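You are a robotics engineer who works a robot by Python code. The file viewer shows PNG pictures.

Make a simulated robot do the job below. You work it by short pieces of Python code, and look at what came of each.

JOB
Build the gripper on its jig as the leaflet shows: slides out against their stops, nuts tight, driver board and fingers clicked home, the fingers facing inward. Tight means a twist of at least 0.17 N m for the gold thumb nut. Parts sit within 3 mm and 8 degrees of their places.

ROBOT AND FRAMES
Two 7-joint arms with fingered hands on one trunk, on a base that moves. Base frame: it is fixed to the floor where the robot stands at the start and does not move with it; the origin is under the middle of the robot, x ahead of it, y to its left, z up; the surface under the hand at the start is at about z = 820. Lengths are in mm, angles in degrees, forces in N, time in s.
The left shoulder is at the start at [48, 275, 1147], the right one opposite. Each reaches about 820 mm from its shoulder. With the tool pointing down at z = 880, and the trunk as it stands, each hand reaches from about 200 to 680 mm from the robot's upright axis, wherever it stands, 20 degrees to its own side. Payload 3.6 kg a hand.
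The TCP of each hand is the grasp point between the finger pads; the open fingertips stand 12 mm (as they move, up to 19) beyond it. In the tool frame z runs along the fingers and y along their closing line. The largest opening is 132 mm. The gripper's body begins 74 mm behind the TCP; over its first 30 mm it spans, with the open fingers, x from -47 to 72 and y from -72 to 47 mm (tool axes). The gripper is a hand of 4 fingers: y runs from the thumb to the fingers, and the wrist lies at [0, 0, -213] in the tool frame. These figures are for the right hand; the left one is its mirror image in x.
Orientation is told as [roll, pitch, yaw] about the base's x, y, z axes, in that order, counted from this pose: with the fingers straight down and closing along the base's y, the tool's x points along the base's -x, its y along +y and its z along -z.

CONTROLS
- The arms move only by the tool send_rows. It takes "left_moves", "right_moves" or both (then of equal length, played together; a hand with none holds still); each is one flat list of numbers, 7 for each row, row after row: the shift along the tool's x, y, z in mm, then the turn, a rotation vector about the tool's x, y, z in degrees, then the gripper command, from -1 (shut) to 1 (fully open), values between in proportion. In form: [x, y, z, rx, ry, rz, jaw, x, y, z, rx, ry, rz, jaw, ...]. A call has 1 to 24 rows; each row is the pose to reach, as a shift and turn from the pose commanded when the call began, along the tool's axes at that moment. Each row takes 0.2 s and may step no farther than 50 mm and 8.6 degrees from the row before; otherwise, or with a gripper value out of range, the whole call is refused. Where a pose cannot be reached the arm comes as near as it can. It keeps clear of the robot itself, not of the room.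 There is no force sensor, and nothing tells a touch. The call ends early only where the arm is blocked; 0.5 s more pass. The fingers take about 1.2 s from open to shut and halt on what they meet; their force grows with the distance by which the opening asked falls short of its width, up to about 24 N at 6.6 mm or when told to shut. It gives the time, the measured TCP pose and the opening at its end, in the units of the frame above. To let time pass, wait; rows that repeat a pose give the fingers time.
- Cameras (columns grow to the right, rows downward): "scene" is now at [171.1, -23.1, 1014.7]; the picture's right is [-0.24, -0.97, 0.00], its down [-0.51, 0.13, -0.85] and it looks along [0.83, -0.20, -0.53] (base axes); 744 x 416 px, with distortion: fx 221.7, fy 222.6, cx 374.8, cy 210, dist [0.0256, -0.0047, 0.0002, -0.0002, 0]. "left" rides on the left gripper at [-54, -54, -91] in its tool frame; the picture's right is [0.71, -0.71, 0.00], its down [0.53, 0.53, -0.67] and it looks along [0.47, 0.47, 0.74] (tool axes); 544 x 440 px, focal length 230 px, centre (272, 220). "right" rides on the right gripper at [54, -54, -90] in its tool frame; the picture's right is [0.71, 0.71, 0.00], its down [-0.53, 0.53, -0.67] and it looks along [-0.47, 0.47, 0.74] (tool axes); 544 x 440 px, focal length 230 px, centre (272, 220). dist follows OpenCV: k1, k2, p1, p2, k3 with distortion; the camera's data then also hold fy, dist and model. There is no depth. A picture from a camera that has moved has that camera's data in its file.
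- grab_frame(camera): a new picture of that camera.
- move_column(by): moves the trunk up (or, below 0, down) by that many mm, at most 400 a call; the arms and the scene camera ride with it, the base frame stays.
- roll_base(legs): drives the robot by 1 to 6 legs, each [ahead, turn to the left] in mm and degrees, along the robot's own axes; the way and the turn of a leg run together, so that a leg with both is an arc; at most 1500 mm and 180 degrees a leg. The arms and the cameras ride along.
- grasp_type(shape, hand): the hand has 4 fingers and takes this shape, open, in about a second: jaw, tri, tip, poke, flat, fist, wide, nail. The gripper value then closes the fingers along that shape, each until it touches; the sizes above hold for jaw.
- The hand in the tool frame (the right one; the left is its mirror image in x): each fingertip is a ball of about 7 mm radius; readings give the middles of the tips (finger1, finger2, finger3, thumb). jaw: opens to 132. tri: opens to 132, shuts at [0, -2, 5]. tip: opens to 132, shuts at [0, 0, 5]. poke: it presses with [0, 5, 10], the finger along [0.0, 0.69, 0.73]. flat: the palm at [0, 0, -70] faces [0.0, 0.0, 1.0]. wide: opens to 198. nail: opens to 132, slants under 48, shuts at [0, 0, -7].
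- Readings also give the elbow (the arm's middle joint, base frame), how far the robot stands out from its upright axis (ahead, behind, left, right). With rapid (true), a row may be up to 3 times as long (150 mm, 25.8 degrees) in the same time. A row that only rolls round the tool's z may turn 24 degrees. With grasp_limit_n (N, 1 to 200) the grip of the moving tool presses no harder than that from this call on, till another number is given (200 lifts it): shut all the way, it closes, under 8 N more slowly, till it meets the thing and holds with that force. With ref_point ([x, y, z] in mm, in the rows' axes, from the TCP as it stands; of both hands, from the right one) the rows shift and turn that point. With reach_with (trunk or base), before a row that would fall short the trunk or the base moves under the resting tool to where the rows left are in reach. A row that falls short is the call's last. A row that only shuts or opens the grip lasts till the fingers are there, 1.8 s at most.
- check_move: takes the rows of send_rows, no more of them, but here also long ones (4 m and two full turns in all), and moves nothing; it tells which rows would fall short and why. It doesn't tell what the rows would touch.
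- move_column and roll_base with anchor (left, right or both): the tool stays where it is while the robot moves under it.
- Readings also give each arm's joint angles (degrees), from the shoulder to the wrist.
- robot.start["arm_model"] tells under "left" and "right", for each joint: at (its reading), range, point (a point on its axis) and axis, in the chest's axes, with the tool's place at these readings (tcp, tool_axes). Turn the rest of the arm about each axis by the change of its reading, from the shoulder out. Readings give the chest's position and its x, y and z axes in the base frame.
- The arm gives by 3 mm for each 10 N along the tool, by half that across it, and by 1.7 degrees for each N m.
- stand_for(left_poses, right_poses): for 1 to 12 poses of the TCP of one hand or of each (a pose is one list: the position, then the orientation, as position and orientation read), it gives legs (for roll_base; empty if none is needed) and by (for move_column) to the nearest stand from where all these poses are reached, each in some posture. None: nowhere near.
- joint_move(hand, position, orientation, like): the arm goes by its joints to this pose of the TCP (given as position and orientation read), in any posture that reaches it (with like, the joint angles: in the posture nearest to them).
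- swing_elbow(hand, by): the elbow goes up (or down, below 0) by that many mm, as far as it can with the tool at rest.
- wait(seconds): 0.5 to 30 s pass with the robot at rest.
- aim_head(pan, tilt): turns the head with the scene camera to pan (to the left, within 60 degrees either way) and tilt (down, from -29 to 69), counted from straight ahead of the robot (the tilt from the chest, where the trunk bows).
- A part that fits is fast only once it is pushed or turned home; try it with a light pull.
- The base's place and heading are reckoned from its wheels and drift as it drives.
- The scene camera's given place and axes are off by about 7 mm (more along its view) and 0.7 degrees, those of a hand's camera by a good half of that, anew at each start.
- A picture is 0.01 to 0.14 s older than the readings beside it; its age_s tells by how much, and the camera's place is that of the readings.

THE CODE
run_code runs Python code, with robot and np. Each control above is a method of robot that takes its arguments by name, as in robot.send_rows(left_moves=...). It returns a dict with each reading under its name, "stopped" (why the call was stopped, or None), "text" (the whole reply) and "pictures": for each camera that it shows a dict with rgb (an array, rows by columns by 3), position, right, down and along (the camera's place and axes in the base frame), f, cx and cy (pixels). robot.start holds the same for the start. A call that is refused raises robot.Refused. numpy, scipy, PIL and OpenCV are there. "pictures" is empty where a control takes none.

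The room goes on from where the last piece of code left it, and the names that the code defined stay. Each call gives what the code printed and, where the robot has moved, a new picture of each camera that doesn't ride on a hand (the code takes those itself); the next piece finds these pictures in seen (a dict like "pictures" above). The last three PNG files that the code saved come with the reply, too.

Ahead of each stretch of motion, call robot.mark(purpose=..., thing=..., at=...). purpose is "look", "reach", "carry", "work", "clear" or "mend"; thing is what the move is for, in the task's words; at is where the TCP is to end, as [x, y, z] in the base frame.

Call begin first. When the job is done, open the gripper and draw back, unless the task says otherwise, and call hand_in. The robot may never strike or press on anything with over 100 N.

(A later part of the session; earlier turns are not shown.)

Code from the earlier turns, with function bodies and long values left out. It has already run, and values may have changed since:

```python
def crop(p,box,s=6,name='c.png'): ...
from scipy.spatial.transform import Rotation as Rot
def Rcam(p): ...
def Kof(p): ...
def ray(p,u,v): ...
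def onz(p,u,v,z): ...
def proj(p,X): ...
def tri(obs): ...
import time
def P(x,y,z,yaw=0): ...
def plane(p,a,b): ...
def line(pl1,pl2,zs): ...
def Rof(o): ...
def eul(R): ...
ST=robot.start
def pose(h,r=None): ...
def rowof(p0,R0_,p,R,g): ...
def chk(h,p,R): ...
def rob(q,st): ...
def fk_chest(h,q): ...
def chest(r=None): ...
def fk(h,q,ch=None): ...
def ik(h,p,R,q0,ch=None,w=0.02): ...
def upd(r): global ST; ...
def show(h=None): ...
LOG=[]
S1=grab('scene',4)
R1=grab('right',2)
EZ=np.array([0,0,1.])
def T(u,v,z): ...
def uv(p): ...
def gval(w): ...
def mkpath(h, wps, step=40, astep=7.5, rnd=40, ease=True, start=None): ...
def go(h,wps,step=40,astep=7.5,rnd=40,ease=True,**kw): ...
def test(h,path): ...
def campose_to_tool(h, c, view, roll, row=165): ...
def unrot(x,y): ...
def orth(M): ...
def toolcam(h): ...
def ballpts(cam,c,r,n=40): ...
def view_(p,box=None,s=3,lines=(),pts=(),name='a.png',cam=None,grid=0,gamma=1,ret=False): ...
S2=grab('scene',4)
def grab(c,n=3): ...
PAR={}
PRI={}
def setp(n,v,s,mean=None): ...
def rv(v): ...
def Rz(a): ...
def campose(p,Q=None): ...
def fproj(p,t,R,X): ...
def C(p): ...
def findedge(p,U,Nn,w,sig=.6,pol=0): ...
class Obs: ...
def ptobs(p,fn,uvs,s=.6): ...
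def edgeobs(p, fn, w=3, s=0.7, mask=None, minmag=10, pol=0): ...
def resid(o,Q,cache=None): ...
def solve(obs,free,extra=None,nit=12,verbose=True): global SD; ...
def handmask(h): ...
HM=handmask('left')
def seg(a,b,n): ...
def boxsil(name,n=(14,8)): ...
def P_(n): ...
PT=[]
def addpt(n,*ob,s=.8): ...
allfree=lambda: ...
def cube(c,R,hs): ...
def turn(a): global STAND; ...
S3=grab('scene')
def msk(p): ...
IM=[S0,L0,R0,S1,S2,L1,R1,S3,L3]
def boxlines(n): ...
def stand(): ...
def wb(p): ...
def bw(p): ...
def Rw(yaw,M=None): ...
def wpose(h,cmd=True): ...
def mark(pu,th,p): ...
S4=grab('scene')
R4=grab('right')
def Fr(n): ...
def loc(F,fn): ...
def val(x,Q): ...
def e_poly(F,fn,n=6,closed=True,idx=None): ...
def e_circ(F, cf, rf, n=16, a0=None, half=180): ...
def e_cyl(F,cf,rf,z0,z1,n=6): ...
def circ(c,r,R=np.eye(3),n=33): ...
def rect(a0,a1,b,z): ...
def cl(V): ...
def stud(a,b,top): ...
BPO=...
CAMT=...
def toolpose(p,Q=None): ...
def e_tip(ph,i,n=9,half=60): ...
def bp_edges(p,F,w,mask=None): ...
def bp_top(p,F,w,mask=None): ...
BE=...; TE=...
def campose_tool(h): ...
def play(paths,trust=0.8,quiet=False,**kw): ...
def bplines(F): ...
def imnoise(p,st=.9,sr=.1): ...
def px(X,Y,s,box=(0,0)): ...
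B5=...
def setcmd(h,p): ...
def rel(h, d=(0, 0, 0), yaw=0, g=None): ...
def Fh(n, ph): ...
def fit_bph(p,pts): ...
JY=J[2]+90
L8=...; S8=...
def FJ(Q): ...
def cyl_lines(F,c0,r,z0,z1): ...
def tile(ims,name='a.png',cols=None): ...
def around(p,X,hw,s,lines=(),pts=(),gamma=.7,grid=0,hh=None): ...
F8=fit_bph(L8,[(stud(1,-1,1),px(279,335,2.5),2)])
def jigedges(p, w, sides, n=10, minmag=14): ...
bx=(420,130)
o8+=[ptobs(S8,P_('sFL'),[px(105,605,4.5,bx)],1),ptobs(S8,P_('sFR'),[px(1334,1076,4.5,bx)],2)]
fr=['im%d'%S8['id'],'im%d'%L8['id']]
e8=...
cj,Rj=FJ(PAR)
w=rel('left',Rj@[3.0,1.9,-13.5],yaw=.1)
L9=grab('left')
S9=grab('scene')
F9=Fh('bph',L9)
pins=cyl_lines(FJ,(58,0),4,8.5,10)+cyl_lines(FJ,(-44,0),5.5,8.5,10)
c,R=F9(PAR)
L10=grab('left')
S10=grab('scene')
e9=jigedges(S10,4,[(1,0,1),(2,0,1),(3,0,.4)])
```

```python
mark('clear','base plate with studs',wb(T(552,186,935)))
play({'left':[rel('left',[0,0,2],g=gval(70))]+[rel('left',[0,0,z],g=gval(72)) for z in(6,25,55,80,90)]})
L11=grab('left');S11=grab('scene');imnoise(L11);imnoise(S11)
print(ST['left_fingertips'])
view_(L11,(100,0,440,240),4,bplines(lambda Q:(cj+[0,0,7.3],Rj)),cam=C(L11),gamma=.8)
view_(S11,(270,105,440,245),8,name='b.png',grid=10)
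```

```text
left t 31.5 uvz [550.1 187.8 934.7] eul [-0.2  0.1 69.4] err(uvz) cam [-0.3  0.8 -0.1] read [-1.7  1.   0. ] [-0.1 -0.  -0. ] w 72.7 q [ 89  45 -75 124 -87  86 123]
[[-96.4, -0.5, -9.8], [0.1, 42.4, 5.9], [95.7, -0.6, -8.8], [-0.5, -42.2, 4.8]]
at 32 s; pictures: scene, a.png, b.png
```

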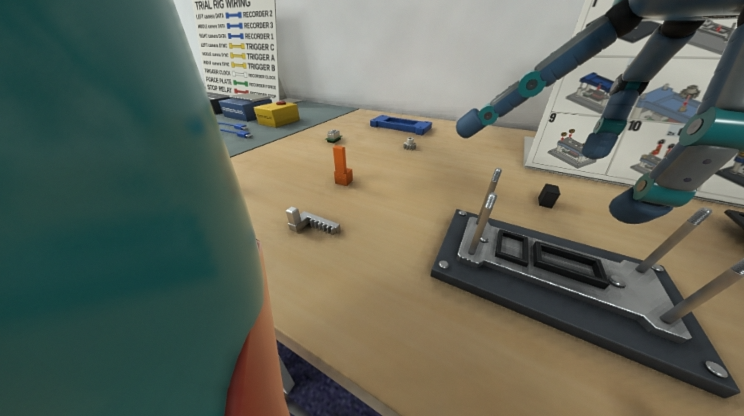

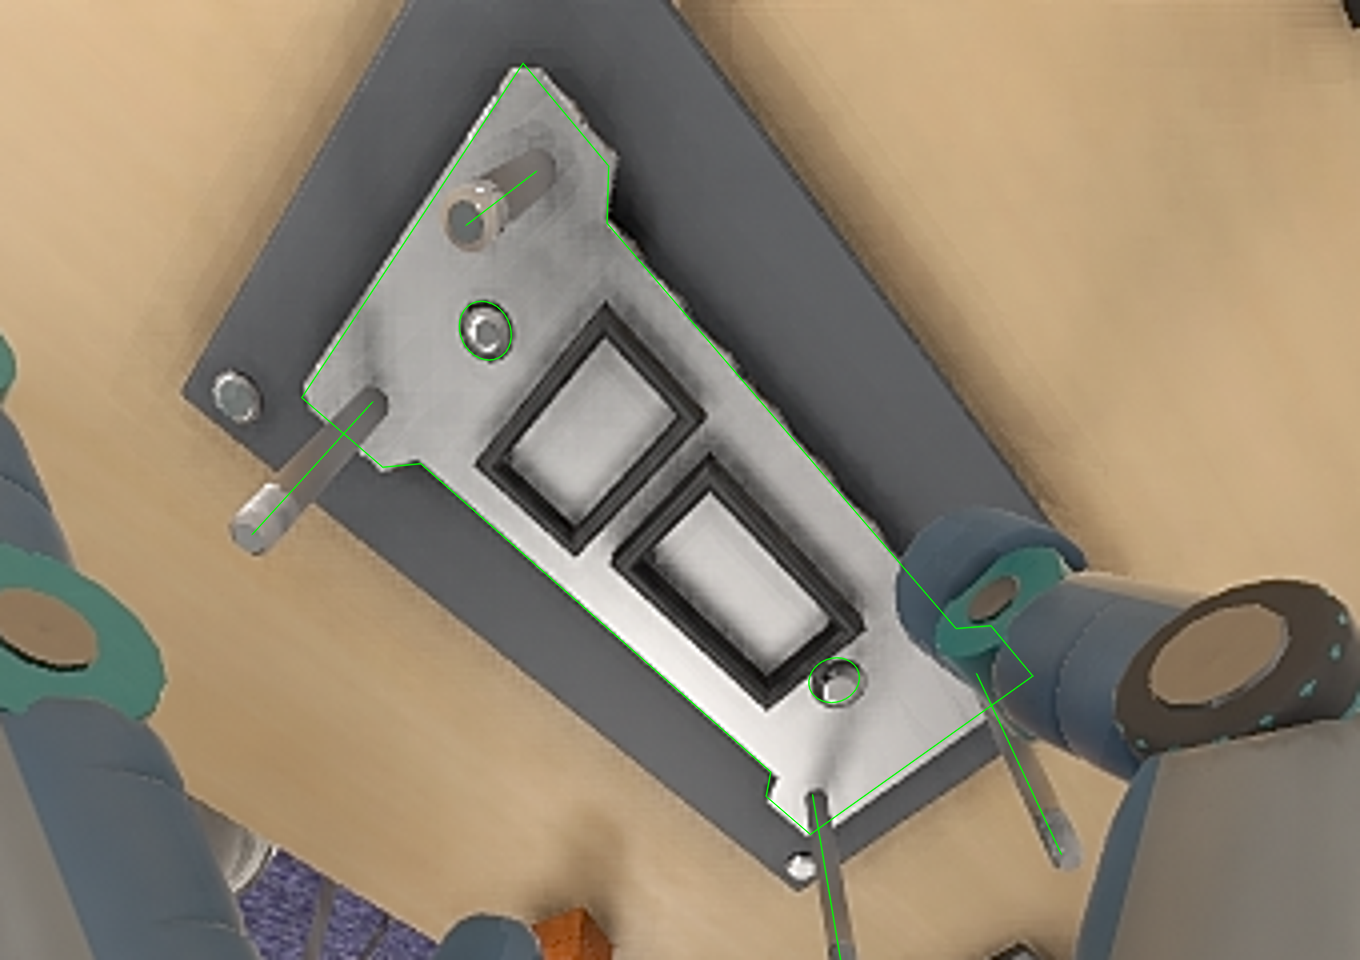

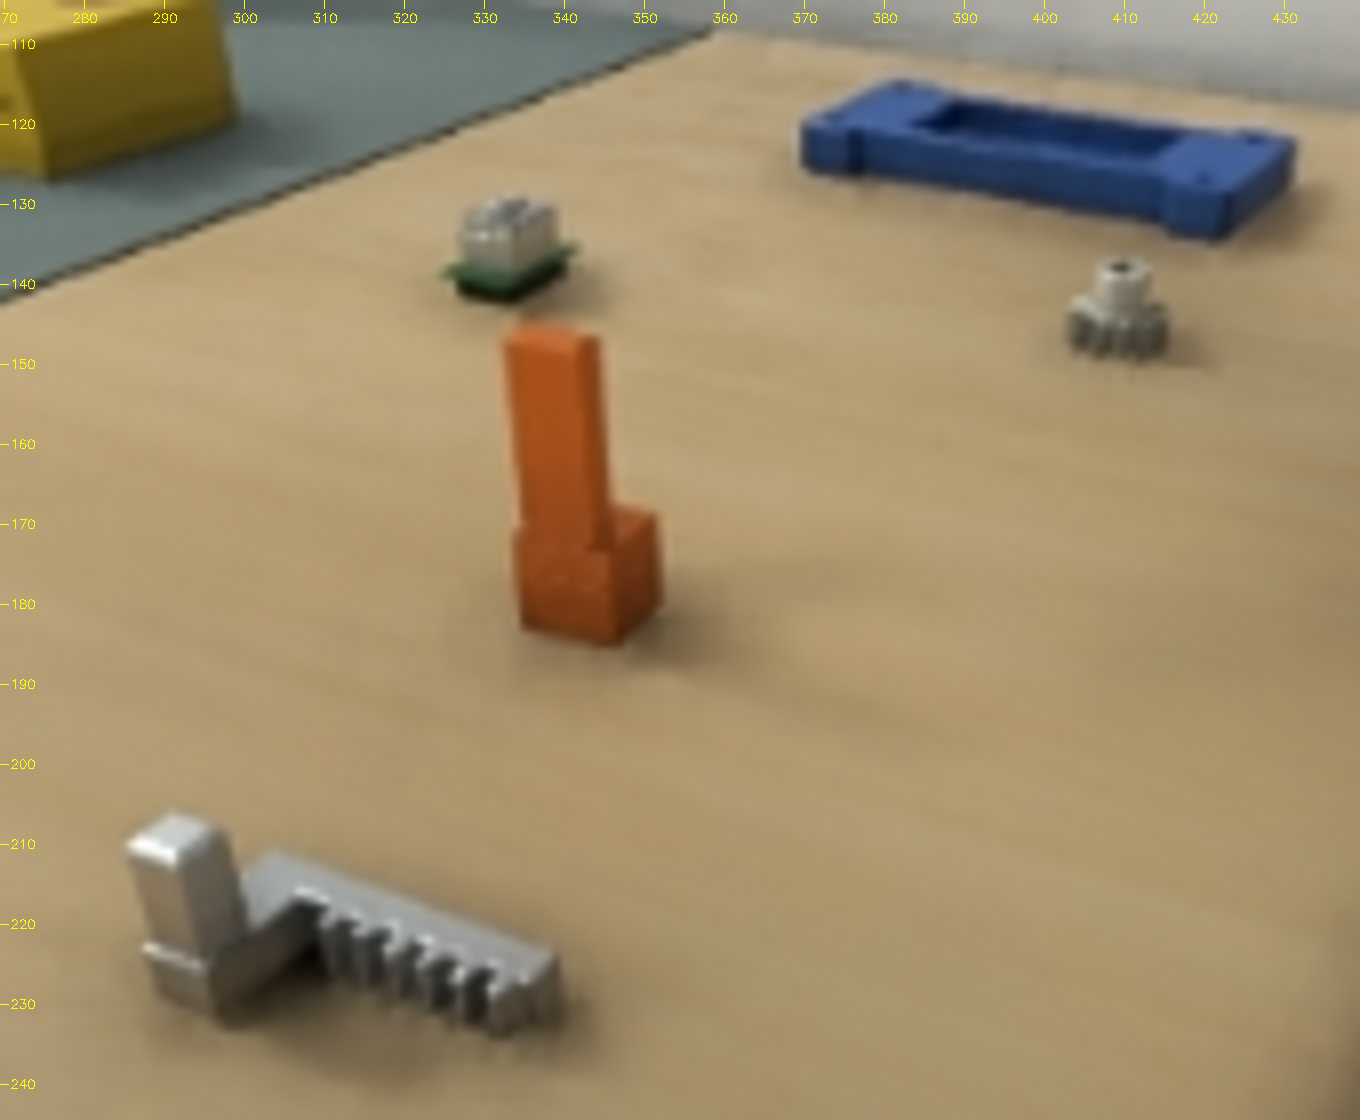

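```python
R11=grab('right');imnoise(R11)
setp('asm',[cj[0],cj[1],837.6,JY],[3,3,3,2]);FA=Fr('asm')
def studedges(p,w,which=((1,1),(1,-1),(-1,1),(-1,-1)),z=(4,52),F=None,mask=None,n=5):
    return [edgeobs(p,e_cyl(F or FA,stud(a,b,0),lambda Q:Q['bpo'][2],z[0],z[1],n),w,mask=mask,minmag=12) for a,b in which]
A11=[ptobs(L11,loc(FA,stud(*k)),[px(*q,4,(100,0))],.7) for k,q in {(1,-1,1):(465,221),(1,1,1):(250,535),(-1,-1,1):(1066,856)}.items()]
for w in(3,2):
    AE=studedges(L11,w)+bp_top(L11,FA,w)+studedges(S11,w,((1,1),(-1,1),(-1,-1)))+jigedges(S11,w,[(1,0,1),(2,0,1),(3,0,.4)])+jigedges(L11,w,[(0,.3,.8),(1,.3,.9),(2,.1,.9)])
    solve(A11+AE,['asm','im%d'%L11['id'],'im%d'%S11['id']],verbose=w==2)
print(PAR['im%d'%L11['id']],PAR['im%d'%S11['id']]);ca,Ra=FA(PAR);print(uv(ca),Rj.T@(ca-cj))
for nme,q,z in [('s top outer',(604,301),5),('s',(707,414),5),('s',(576,555),5),('s',(473,465),5),('s in',(604,337),0),('s in',(676,411),0),('s in',(575,520),0),('s in',(510,457),0),('m out',(709,452),5),('m',(865,626),5),('m',(767,711),5),('m',(612,561),5),('m in',(710,490),0),('m in',(824,622),0),('m in',(767,676),0),('m in',(652,558),0)]:
    print(nme,Ra.T@(onz(C(L11),*px(*q,4,(100,0)),ca[2]+z)-ca))
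X,e=tri([(C(S11),333.3,131.3),(C(R1),444.5,305.5)]);print('board top',uv(X),e,uv(onz(C(S11),333.3,139.5,824)))
view_(R11,(150,170,400,330),5,bplines(FA),cam=C(R11))
```

```text
asm [582.01 -14.81 841.36  69.56] +- [0.2  0.18 0.65 0.12]
[-0.11  0.1   1.97  0.08 -0.02 -0.02] [ 2.42 -0.08  0.25 -0.01 -0.09  0.06]
[551.98 185.15 841.36] [ 0.2  -0.44 11.08]
s top outer [ 46.22 -19.62   5.  ]
s [ 20.54 -19.72   5.  ]
s [20.3  18.21  5.  ]
s [45.96 18.81  5.  ]
s in [ 42.13 -14.52   0.  ]
s in [ 24.1 -15.    0. ]
s in [24.24 14.61  0.  ]
s in [41.37 14.28  0.  ]
m out [ 15.42 -15.31   5.  ]
m [-34.49 -14.5    5.  ]
m [-35.42  14.9    5.  ]
m [14.2  13.88  5.  ]
m in [ 8.88 -9.4   0.  ]
m in [-29.74  -7.57   0.  ]
m in [-30.88  10.44   0.  ]
m in [7.46 9.12 0.  ]
board top [762.06 586.48 838.98] [array([0.5, 1.4]), array([0.7, 1. ])] [759.38 587.88 824.  ]
at 32 s; pictures: a.png
```

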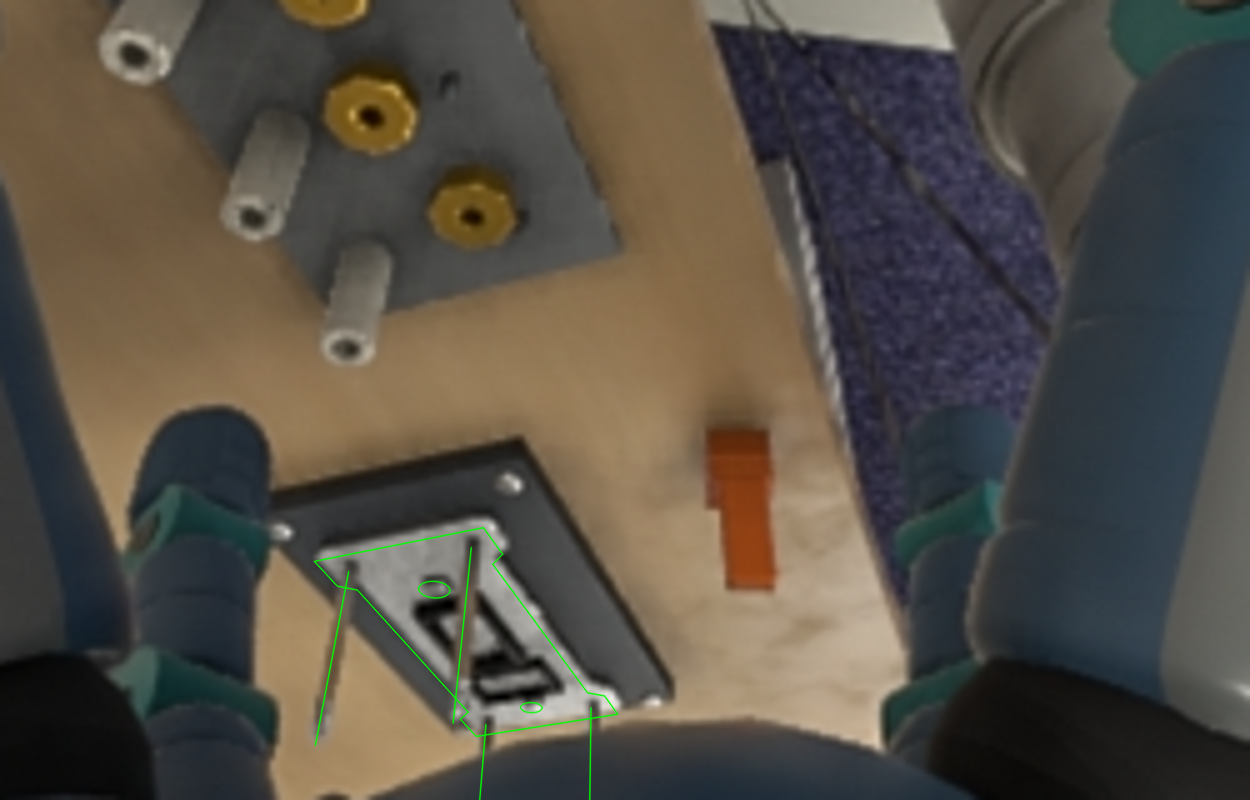

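```python
class Track(dict):
    def __init__(s,d): super().__init__(d);s.used=set()
    def __getitem__(s,k): s.used.add(k);return dict.__getitem__(s,k)
def campose(p,Q=None,nomount=False):
    Q=PAR if Q is None else Q
    if 'R' not in p: p['R']=Rcam(p)
    t,R=p['position'],p['R']
    if not nomount: d=Q[p['cam']];t=t+R@d[:3];R=R@rv(d[3:])
    k='im%d'%p['id']
    if k in Q: v=Q[k];t=t+v[:3];R=rv(v[3:])@R
    k='stand%d'%p['stand']
    if k in Q: v=Q[k];Z=Rz(v[2]);c=np.array([570,0,0.]);t=c+Z@(t-c)+np.r_[v[:2],0];R=Z@R
    return t,R
def toolpose(p,Q=None):
    t,R=campose(p,Q,True);c,M=CAMT[p['cam']];Rt=R@M.T;return t-Rt@c,Rt
def solve(obs,free,nit=8,verbose=True):
    obs=[o for o in obs if len(o.U)];deps=[]
    for o in obs: Q=Track(PAR);resid(o,Q);deps.append(Q.used)
    al=set().union(*deps);free=[k for k in dict.fromkeys(free) if k in al];ix={};n=0
    for k in free: ix[k]=n;n+=len(PAR[k])
    for it in range(nit):
        Hs=np.zeros((n,n));g=np.zeros(n)
        for o,d in zip(obs,deps):
            ks=[k for k in free if k in d]
            if not ks: continue
            r=resid(o,PAR)/o.s;w=1/(1+r*r/(2 if it>0 else 30));cols=[];J=[]
            for k in ks:
                v0=PAR[k]
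                for j in range(len(v0)):
                    v=v0.copy();v[j]+=1e-3;PAR[k]=v;J.append((resid(o,PAR)/o.s-r)/1e-3);cols.append(ix[k]+j)
                PAR[k]=v0
            J=np.array(J);Hs[np.ix_(cols,cols)]+=(J*w)@J.T;g[cols]+=J@(w*r)
        for k in free:
            i=np.arange(ix[k],ix[k]+len(PAR[k]));Hs[i,i]+=1/PRI[k][1]**2;g[i]+=(PAR[k]-PRI[k][0])/PRI[k][1]**2
        dx=-np.linalg.solve(Hs,g)
        for k in free: PAR[k]=PAR[k]+dx[ix[k]:ix[k]+len(PAR[k])]
        if np.abs(dx).max()<.02: break
    global SD;sd=np.sqrt(np.diag(np.linalg.inv(Hs)));SD={k:sd[ix[k]:ix[k]+len(PAR[k])] for k in free}
    if verbose:
        for k in free:
            if not k.startswith(('im','p_','tp')): print(k,PAR[k],'+-',SD[k])
c,R=FJ(PAR)
L_=lambda z:cube([c[0],c[1],(822+z)/2],Rz(PAR['jig'][2]),np.array([110,190,z-822])/2)
tile([around(S11,c+R@[95,55,-4],24,11,L_(832)+bplines(FA),gamma=.6),around(S11,c+R@[-92,50,-4],24,11,L_(832)+bplines(FA),gamma=.6),around(S11,c+R@[-66,30,6],24,11,L_(832)+bplines(FA),gamma=.6),
      around(S4,c+R@[-95,55,-4],24,11,L_(832),gamma=.6),around(S2,c+R@[95,55,-4],24,11,L_(832),gamma=.6),around(S11,c+R@[66,30,6],24,11,bplines(FA),gamma=.6)],cols=3)
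```

```text
at 32 s; pictures: a.png
```

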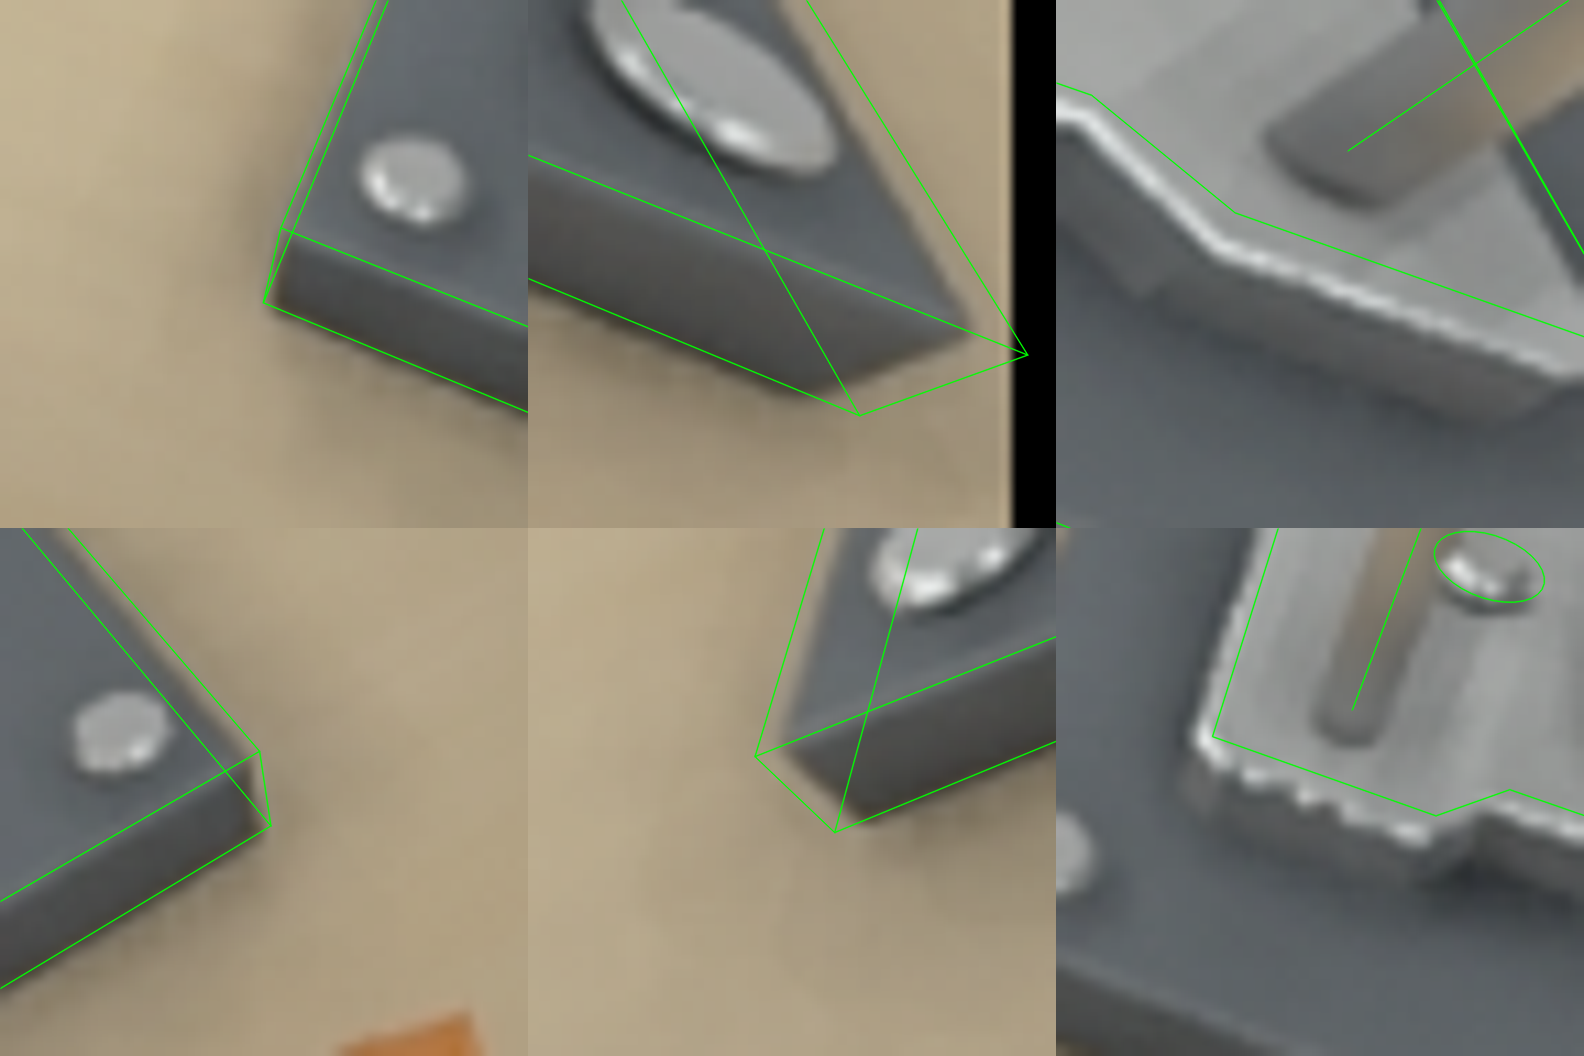

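```python
def jigtop(p,w,sd=2,lo=0,hi=1,n=14):
    def fn(Q,t):
        x,y,yaw,L,W,zt=Q['jig'];Z=Rz(yaw);c=np.array([x,y,zt]);cs=[c+Z@np.array([a*W/2,b*L/2,0]) for a,b in((1,-1),(1,1),(-1,1),(-1,-1))]
        a,b=cs[sd],cs[(sd+1)%4];return seg(a+(b-a)*lo,a+(b-a)*hi,n)
    return edgeobs(p,fn,w,minmag=4,s=.5)
PAR['jig'][3:]=[188.5,110,832.3];PRI['jig']=(PAR['jig'].copy(),np.array([20,20,5,5,5,3.]))
A11+=[ptobs(L11,P_('sFL'),[px(237,396,4,(100,0))],.7),ptobs(L11,P_('sFR'),[px(801,867,4,(100,0))],.7),ptobs(R11,P_('sFR'),[px(509,483,5,(150,170))],.7)]
A11+=[ptobs(R11,loc(FA,stud(*k)),[px(*q,5,(150,170))],.7) for k,q in {(-1,-1,1):(319,741),(-1,-1,0):(351,566),(-1,1,0):(474,541),(1,1,0):(594,705)}.items()]
def alledges(w):
    E=[edgeobs(p,boxsil(n),w,mask=msk(p),minmag=14) for p in IM+[S4,R4] for n in('jig','tray')]+[jigtop(p,1.75) for p in(S1,S2,S3,S4,S8,S11)]
    for p in(S8,S9,S11): E+=jigedges(p,w,[(1,0,1),(2,0,1),(3,0,.4)])
    for p in(L8,L9): E+=jigedges(p,w,[(0,.25,.7),(1,.3,.55),(2,.4,.7)])
    E+=studedges(L11,w)+bp_top(L11,FA,w)+studedges(S11,w,((1,1),(-1,1),(-1,-1)))+jigedges(L11,w,[(0,.3,.8),(1,.3,.9),(2,.1,.9)])+[edgeobs(R11,boxsil('jig'),w,mask=HM,minmag=14)]
    return E
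for w in(3,2):
    ED=alledges(w);t0=time.time();solve(ED+PT+BPO+TE+BE+B5+A11+o8,list(PAR),verbose=False)
print(time.time()-t0)
for k in('scene','left','right','table','jig','stand2','bp','bpg','bpo','tipg','asm','bph','p_pinL','p_pinR'): print(k,PAR[k],SD[k])
for k in PAR:
    if k.startswith('im'): print(k,LOG[int(k[2:])]['cam'],PAR[k])
```

```text
14.392268419265747
scene [-5.89  7.34  5.09 -0.22  0.08 -0.35] [0.52 0.73 0.57 0.08 0.07 0.06]
left [-0.66  3.25 -4.78  0.05  0.16 -0.37] [0.33 0.44 0.55 0.09 0.09 0.08]
right [ 3.22  1.92 -2.52 -0.24  0.08  0.02] [0.34 0.47 0.57 0.1  0.1  0.1 ]
table [820.33] [0.63]
jig [581.91 -16.06 -20.35 189.42 110.02 830.46] [0.59 0.59 0.1  0.29 0.22 0.62]
stand2 [ 0.26 -0.23  0.19] [0.59 0.59 0.07]
bp [966.35 -40.02 827.79 -18.69] [0.79 0.78 0.76 0.11]
bpg [ 66.05  24.99  66.16  57.94 -44.03] [0.13 0.07 0.3  0.15 0.28]
bpo [76.   27.56  2.93  4.74  6.11] [1.   0.16 0.03 0.07 0.12]
tipg [ 8.58  2.24 -0.79] [0.12 0.25 0.45]
asm [581.79 -15.91 839.61  69.67] [0.61 0.61 0.77 0.15]
bph [ 2.84 -1.94 10.03 -0.02 -1.21 -0.38] [0.56 1.11 0.99 0.47 0.66 0.32]
p_pinL [600.58  38.25 839.74] [0.94 0.68 0.91]
p_pinR [566.51 -57.26 839.82] [0.86 0.74 0.96]
im0 scene [ 0.53  0.04 -0.58 -0.02 -0.    0.02]
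im1 left [-0.87 -0.86 -0.02 -0.05  0.05  0.04]
im5 scene [ 0.27 -0.11 -0.39  0.01 -0.02  0.02]
im7 right [-0.05 -0.41 -0.07  0.   -0.03 -0.03]
im2 right [-0.48 -0.22 -0.31  0.01  0.04 -0.05]
im4 scene [ 0.24  0.41 -0.35 -0.04  0.03  0.02]
im3 right [ 0.54  0.75  0.28  0.03 -0.03  0.03]
im6 left [-0.27  0.48  0.01  0.04  0.03 -0.02]
im8 scene [-0.6   0.97 -0.24  0.07 -0.04  0.  ]
im9 left [-0.16 -0.86  0.02 -0.05 -0.02  0.16]
im10 left [-0.38 -0.69 -0.09 -0.03  0.04 -0.02]
im11 scene [-0.26  0.98 -0.14  0.08 -0.01 -0.09]
im12 right [ 0.16 -0.25 -0.08 -0.03 -0.03  0.03]
im13 left [ 0.32  0.94  0.28  0.08  0.01 -0.04]
im14 scene [0. 0. 0. 0. 0. 0.]
im16 left [0. 0. 0. 0. 0. 0.]
im15 left [0. 0. 0. 0. 0. 0.]
im18 left [ 0.19  0.01 -0.35  0.   -0.02  0.  ]
im19 scene [ 0.54 -0.23  0.35 -0.02 -0.03  0.01]
im20 left [-0.14 -0.25  0.39 -0.01  0.01 -0.  ]
im21 scene [ 0.51 -0.15  0.4  -0.02 -0.03  0.02]
im22 left [0. 0. 0. 0. 0. 0.]
im23 scene [ 2.28 -0.04  0.34  0.02 -0.1   0.06]
im24 left [-0.7  -0.4   0.68  0.05 -0.02  0.01]
im25 scene [ 0.6  -0.03  0.36 -0.05 -0.01  0.02]
im26 right [-0.04 -0.06  0.11 -0.01 -0.01  0.01]
at 32 s; pictures: none, as the robot has not moved
```

```python
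PRI['table']=(np.array([820.1]),np.array([.3]))
cs=[onz(C(S11),*q,825.5) for q in((325.3,138.7),(333,140.4),(341.3,135.7))];print([uv(x) for x in cs],np.degrees(np.arctan2(*(cs[2]-cs[1])[1::-1])))
X,e=tri([(C(S11),333.3,131.3),(C(R1),444.5,305.5)]);print(uv(X),uv(onz(C(S11),333.3,131.3,840)))
setcmd('left',L11)
by=np.degrees(np.arctan2(*(cs[2]-cs[1])[1::-1]));bc=(cs[0]+cs[2])/2;print(uv(bc))
path=mkpath('left',[(wb(T(640,380,945)),Rw(35)),(wb(np.r_[bc[:2],885]),Rw(by),gval(45))],rnd=100)
t=test('left',path);print(t,len(path));print(np.array([uv(bw(p)) for p,R,g in path]).round(0)[::2])
```

```text
[array([750.7 , 602.72, 825.5 ]), array([750.17, 580.5 , 825.5 ]), array([786.29, 582.91, 825.5 ])] -16.174042877416127
[764.12 586.73 837.37] [766.38 589.74 840.  ]
[768.5  592.82 825.5 ]
every row is in reach 14
[[559. 206. 936.]
 [590. 273. 940.]
 [623. 341. 941.]
 [656. 404. 935.]
 [690. 463. 922.]
 [725. 522. 905.]
 [761. 580. 889.]]
at 32 s; pictures: scene
```

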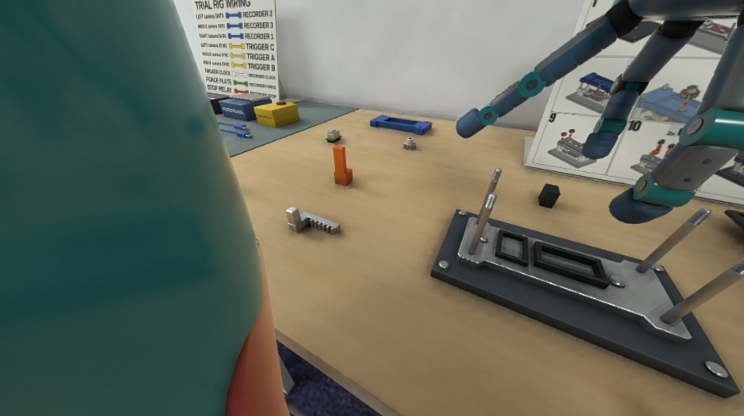

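```python
mark('reach','driver board',wb(np.r_[bc[:2],838]))
play({'left':path})
L12=grab('left');S12=grab('scene');imnoise(L12);imnoise(S12)
view_(L12,(0,0,544,330),2,cam=C(L12))
tile([around(L12,np.r_[bc[:2],830],45,10,grid=10),around(S12,np.r_[bc[:2],830],20,15,grid=5)],name='b.png')
```

```text
left t 34.8 uvz [768.2 593.4 882.9] eul [  0.    0.2 -15.6] err(uvz) cam [-0.3  0.6 -2.1] read [-0.3  0.1 -0.9] [0.1 0.2 0.5] w 45.6 q [ 57 107 -75 104 -77  66 -49]
at 35 s; pictures: scene, a.png, b.png
```

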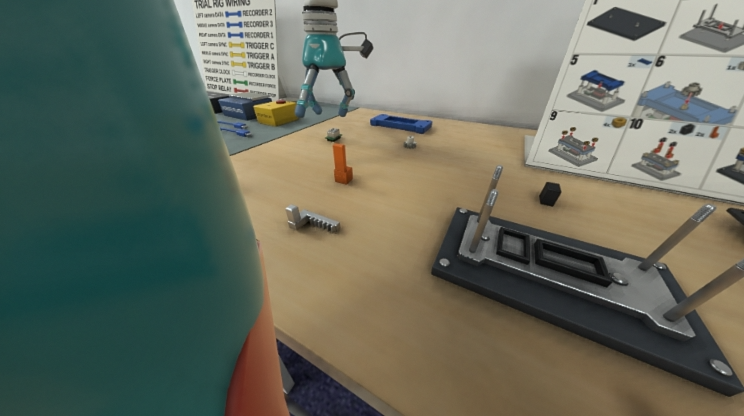

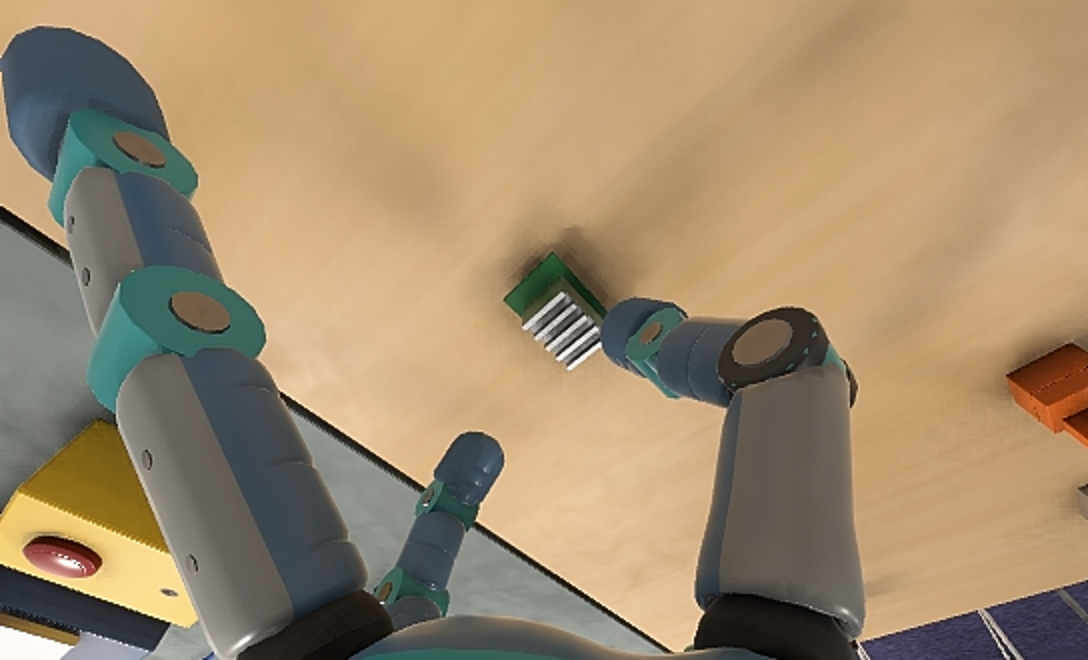

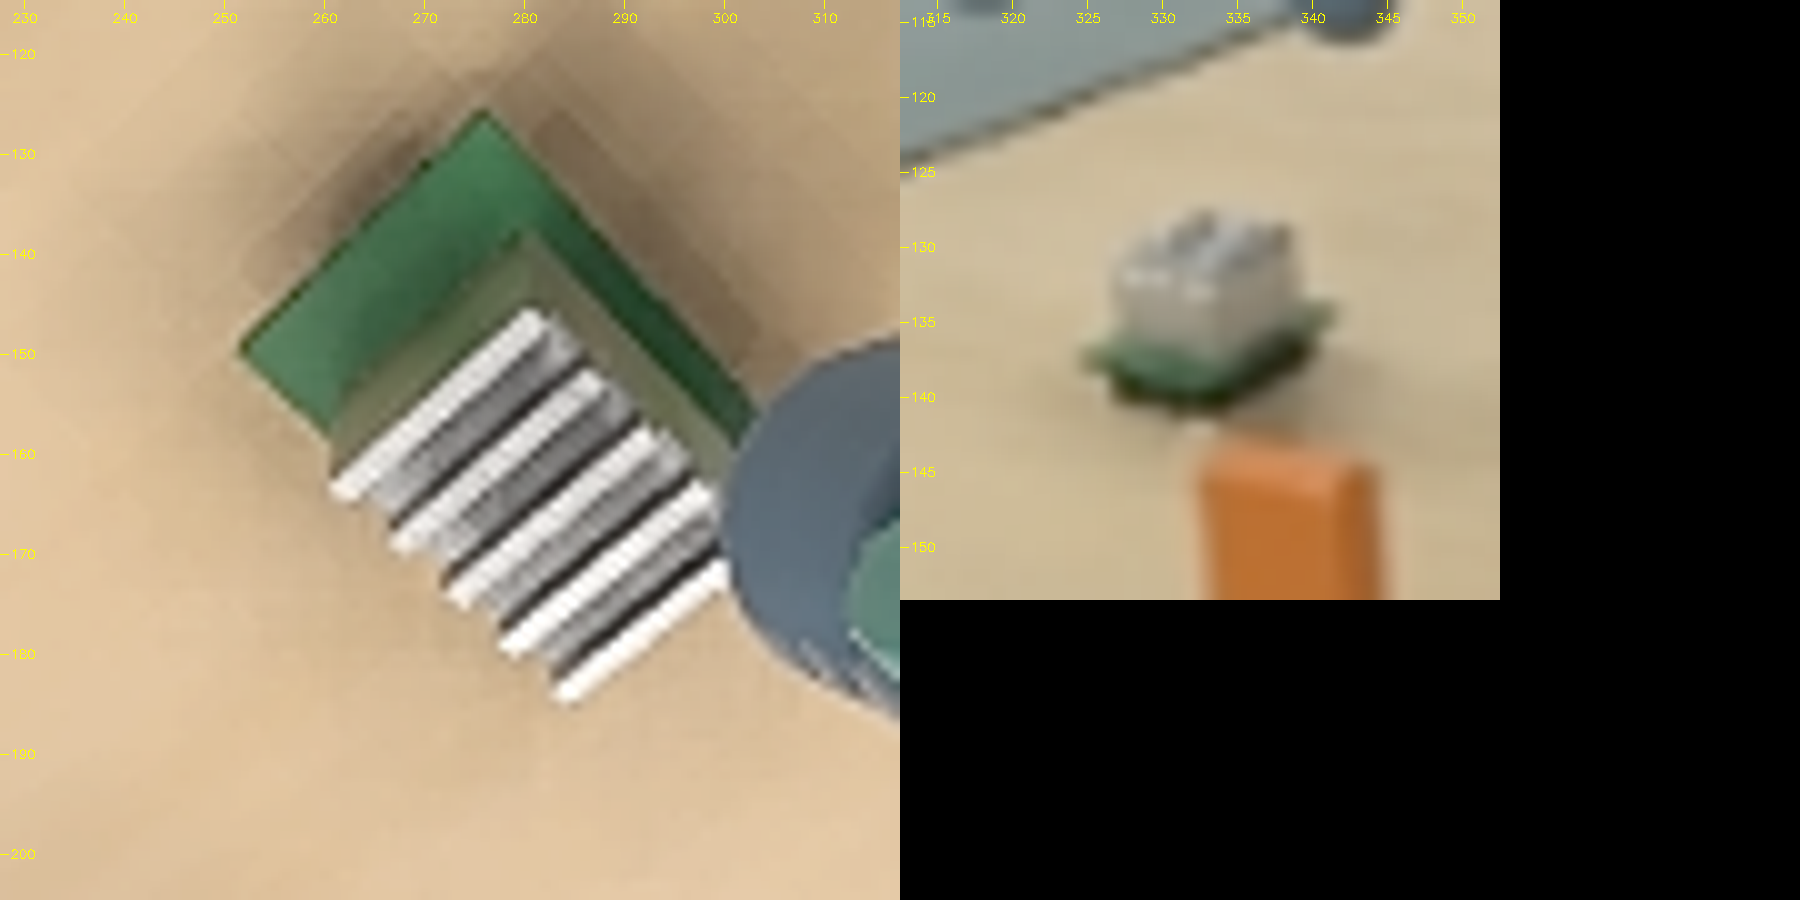

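```python
def G(n,f): return lambda Q:f(*Q[n])
setp('brd',[bc[0],bc[1],820.2,by],[8,8,.3,8]);setp('brg',[17,11,7,11,8,20],[4,4,2,4,4,4]);FD=Fr('brd')
pcb=lambda a,b:G('brg',lambda pl,pw,zp,hl,hw,zh:[a*pl,b*pw,zp]);hs=lambda a,b,t:G('brg',lambda pl,pw,zp,hl,hw,zh:[a*hl,b*hw,zh if t else zp])
def pobs(p,F,items,s=.5): return [ptobs(p,loc(F,k),[q],s) for k,q in items]
O=pobs(L12,FD,[(pcb(1,-1),(275.8,125.3)),(pcb(1,1),(251.3,149.7)),(hs(1,-1,1),(280.5,145.3)),(hs(1,1,1),(260.3,163.3)),(hs(-1,1,1),(284.5,185.3)),(hs(1,-1,0),(280,137.3)),(hs(1,1,0),(260.3,156))])
O+=pobs(S12,FD,[(pcb(-1,1),(324.5,137.2)),(pcb(1,-1),(341.8,134)),(hs(-1,1,1),(326.7,131.7)),(hs(-1,-1,1),(333,133)),(hs(1,-1,1),(338.8,128.7))],.7)
E=jigedges(S12,3,[(1,0,1),(2,0,1),(3,0,.4)])+studedges(S12,3,((1,1),(-1,1),(-1,-1)))
def imk(*ps): return ['im%d'%p['id'] for p in ps]
solve(O+E,['brd','brg']+imk(L12,S12))
for _ in range(2):
    O2=[edgeobs(L12,e_poly(FD,lambda Q:[pcb(1,1)(Q),pcb(1,-1)(Q),pcb(-.1,-1)(Q)],8,False),2,s=.4),edgeobs(L12,e_poly(FD,lambda Q:[pcb(1,1)(Q),pcb(.5,1)(Q)],4,False),2,s=.4)]
    solve(O+E+O2,['brd','brg']+imk(L12,S12),verbose=_==1)
print([resid(o,PAR).round(1) for o in O],PAR[imk(L12)[0]])
def inpart(F,p): t,R=toolpose(p);c,Rb=F(PAR);return Rb.T@(t-c),eul(Rb.T@R)
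print(inpart(FD,L12))
```

```text
brd [919.2  291.54 820.21 -16.86] +- [0.92 0.75 0.3  0.65]
brg [19.33 11.68  7.36 12.1   9.06 19.83] +- [0.41 0.31 0.99 0.25 0.19 0.93]
brd [919.32 291.35 820.2  -16.84] +- [0.92 0.76 0.3  0.45]
brg [19.55 12.03  6.95 12.02  8.98 20.45] +- [0.31 0.13 0.99 0.24 0.19 0.92]
[array([-0. , -0.2]), array([-0.9, -0.4]), array([ 0.1, -0.1]), array([ 0.2, -0.2]), array([-0.,  0.]), array([ 0.1, -0.7]), array([ 0.9, -2.2]), array([-0.2,  0.6]), array([0.7, 0.4]), array([-0.1, -0.7]), array([ 0.4, -0.9]), array([0.4, 0.5])] [-0.04  0.61  0.12  0.02 -0.   -0.  ]
(array([ 4.01,  5.58, 62.88]), array([0.04, 0.24, 1.19]))
at 35 s; pictures: none, as the robot has not moved
```

```python
setcmd('left',L12);c,Rb=FD(PAR)
g=c+[0,0,20.5]
mark('reach','driver board',wb(g))
path=mkpath('left',[(wb(g+[0,0,18]),Rw(PAR['brd'][3]),gval(36)),(wb(g),None,gval(32))],step=16,rnd=8)
play({'left':path+[(path[-1][0],path[-1][1],-1)]},grasp_limit_n=12,trust=0)
print(ST['left_fingertips'])
L13=grab('left');imnoise(L13)
def brdlines(F):
    pl,pw,zp,hl,hw,zh=PAR['brg'];c,R=F(PAR);return [loc(F,cl(rect(-pl,pl,pw,zp)))(PAR)]+cube(c+R@[0,0,(zp+zh)/2],R,np.array([hl,hw,(zh-zp)/2]))
tile([around(L13,c+[0,0,12],70,7,brdlines(FD),grid=10)])
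```

```text
left t 37.4 uvz [763.8 587.7 841.3] eul [ -0.3  -0.3 -17.2] err(uvz) cam [-0.4 -0.5  0.6] read [-0.5 -1.8  1.4] [-0.3 -0.3 -0.4] w 15.2 q [ 59 104 -84 105 -81  59 -48]
[[-89.0, -0.2, -3.7], [-0.1, 13.3, 5.0], [87.3, 0.2, -1.8], [0.2, -12.5, 5.3]]
at 37 s; pictures: scene, a.png
```

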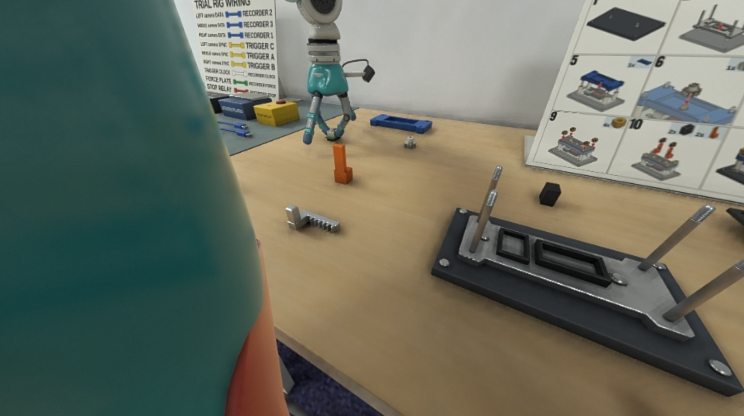

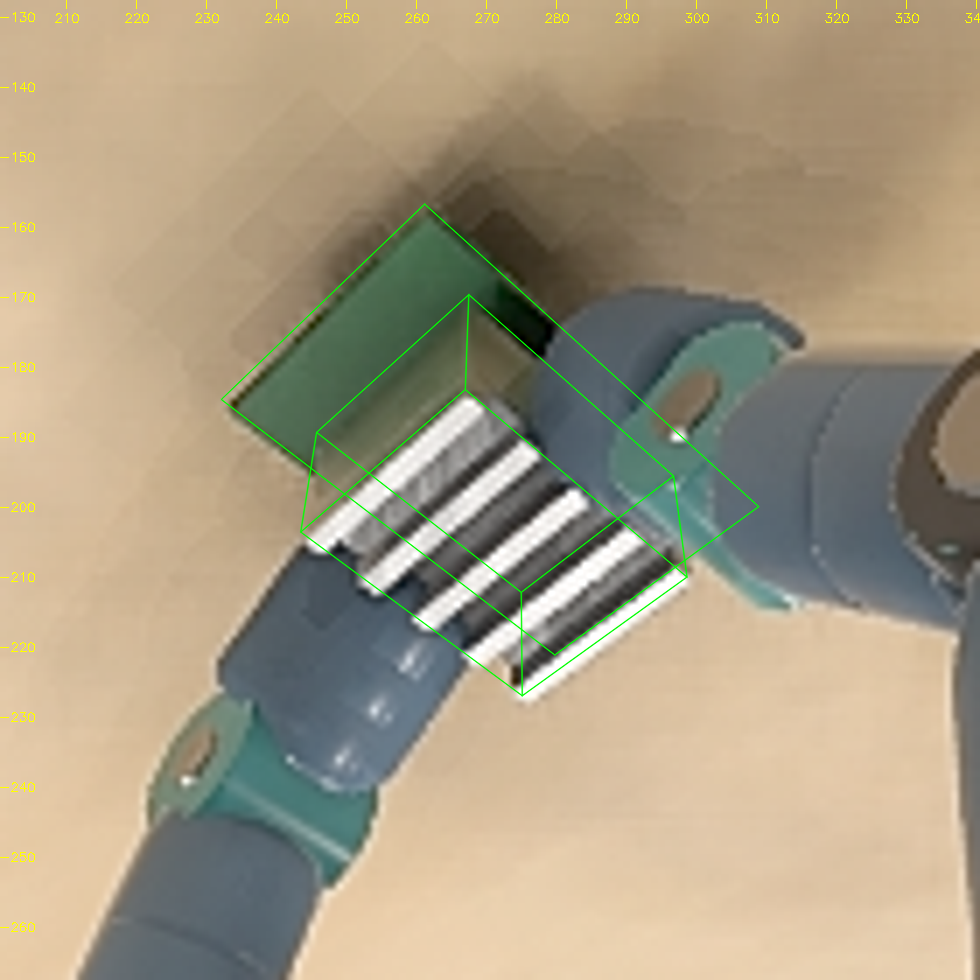

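```python
ca,Ra=FA(PAR);AY=PAR['asm'][3]
def A(a,b,z): ca,Ra=FA(PAR);return ca+Ra@np.array([a,b,z],float)
p0,R0w=wpose('left')
tg=A(33.1,0,21+14)
path=mkpath('left',[(wb(p0+[0,0,45]),),(wb(T(700,440,938)),),(wb(A(33.1,0,105)),Rw(AY-90)),(wb(tg),)],step=36,rnd=45)
t=test('left',path);print(t,len(path));print(np.array([uv(bw(p)) for p,R,g in path]).round(0)[-9:])
if 'every' in t:
    mark('carry','driver board',wb(A(33.1,0,21)))
    play({'left':path});print(ST['left_fingertips'])
    L14=grab('left');S14=grab('scene');imnoise(L14);imnoise(S14)
    setp('brh',[0,0,21,0,0,0],[3,3,3,3,4,4])
    def pockets(): return [loc(FA,cl(rect(*r)))(PAR) for r in((20.3,46.1,19,5),(24.1,42.1,14.8,0),(-35,15,14.7,5),(-30.3,10,10,0))]
    view_(L14,(130,60,400,290),5,brdlines(Fh('brh',L14))+pockets()+bplines(FA),cam=C(L14),grid=10)
    view_(S14,(450,160,620,300),7,brdlines(Fh('brh',L14))+pockets(),cam=C(S14),grid=10,name='b.png')
```

```text
every row is in reach 16
[[667. 390. 939.]
 [648. 361. 940.]
 [628. 331. 941.]
 [608. 302. 942.]
 [589. 272. 943.]
 [569. 243. 944.]
 [554. 219. 926.]
 [552. 217. 891.]
 [552. 217. 875.]]
left t 41.1 uvz [549.9 217.  874.5] eul [ -0.1  -0.  -20.7] err(uvz) cam [-2.5 -0.1 -0.1] read [-3.8 -0.9  1.1] [-0.1  0.  -0.3] w 14.3 q [ 81  48 -79 129 -96  83  34]
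[[-75.9, -0.1, 4.0], [-0.1, 13.3, 5.0], [76.0, 0.4, 3.7], [0.2, -12.5, 5.3]]
at 41 s; pictures: scene, a.png, b.png
```

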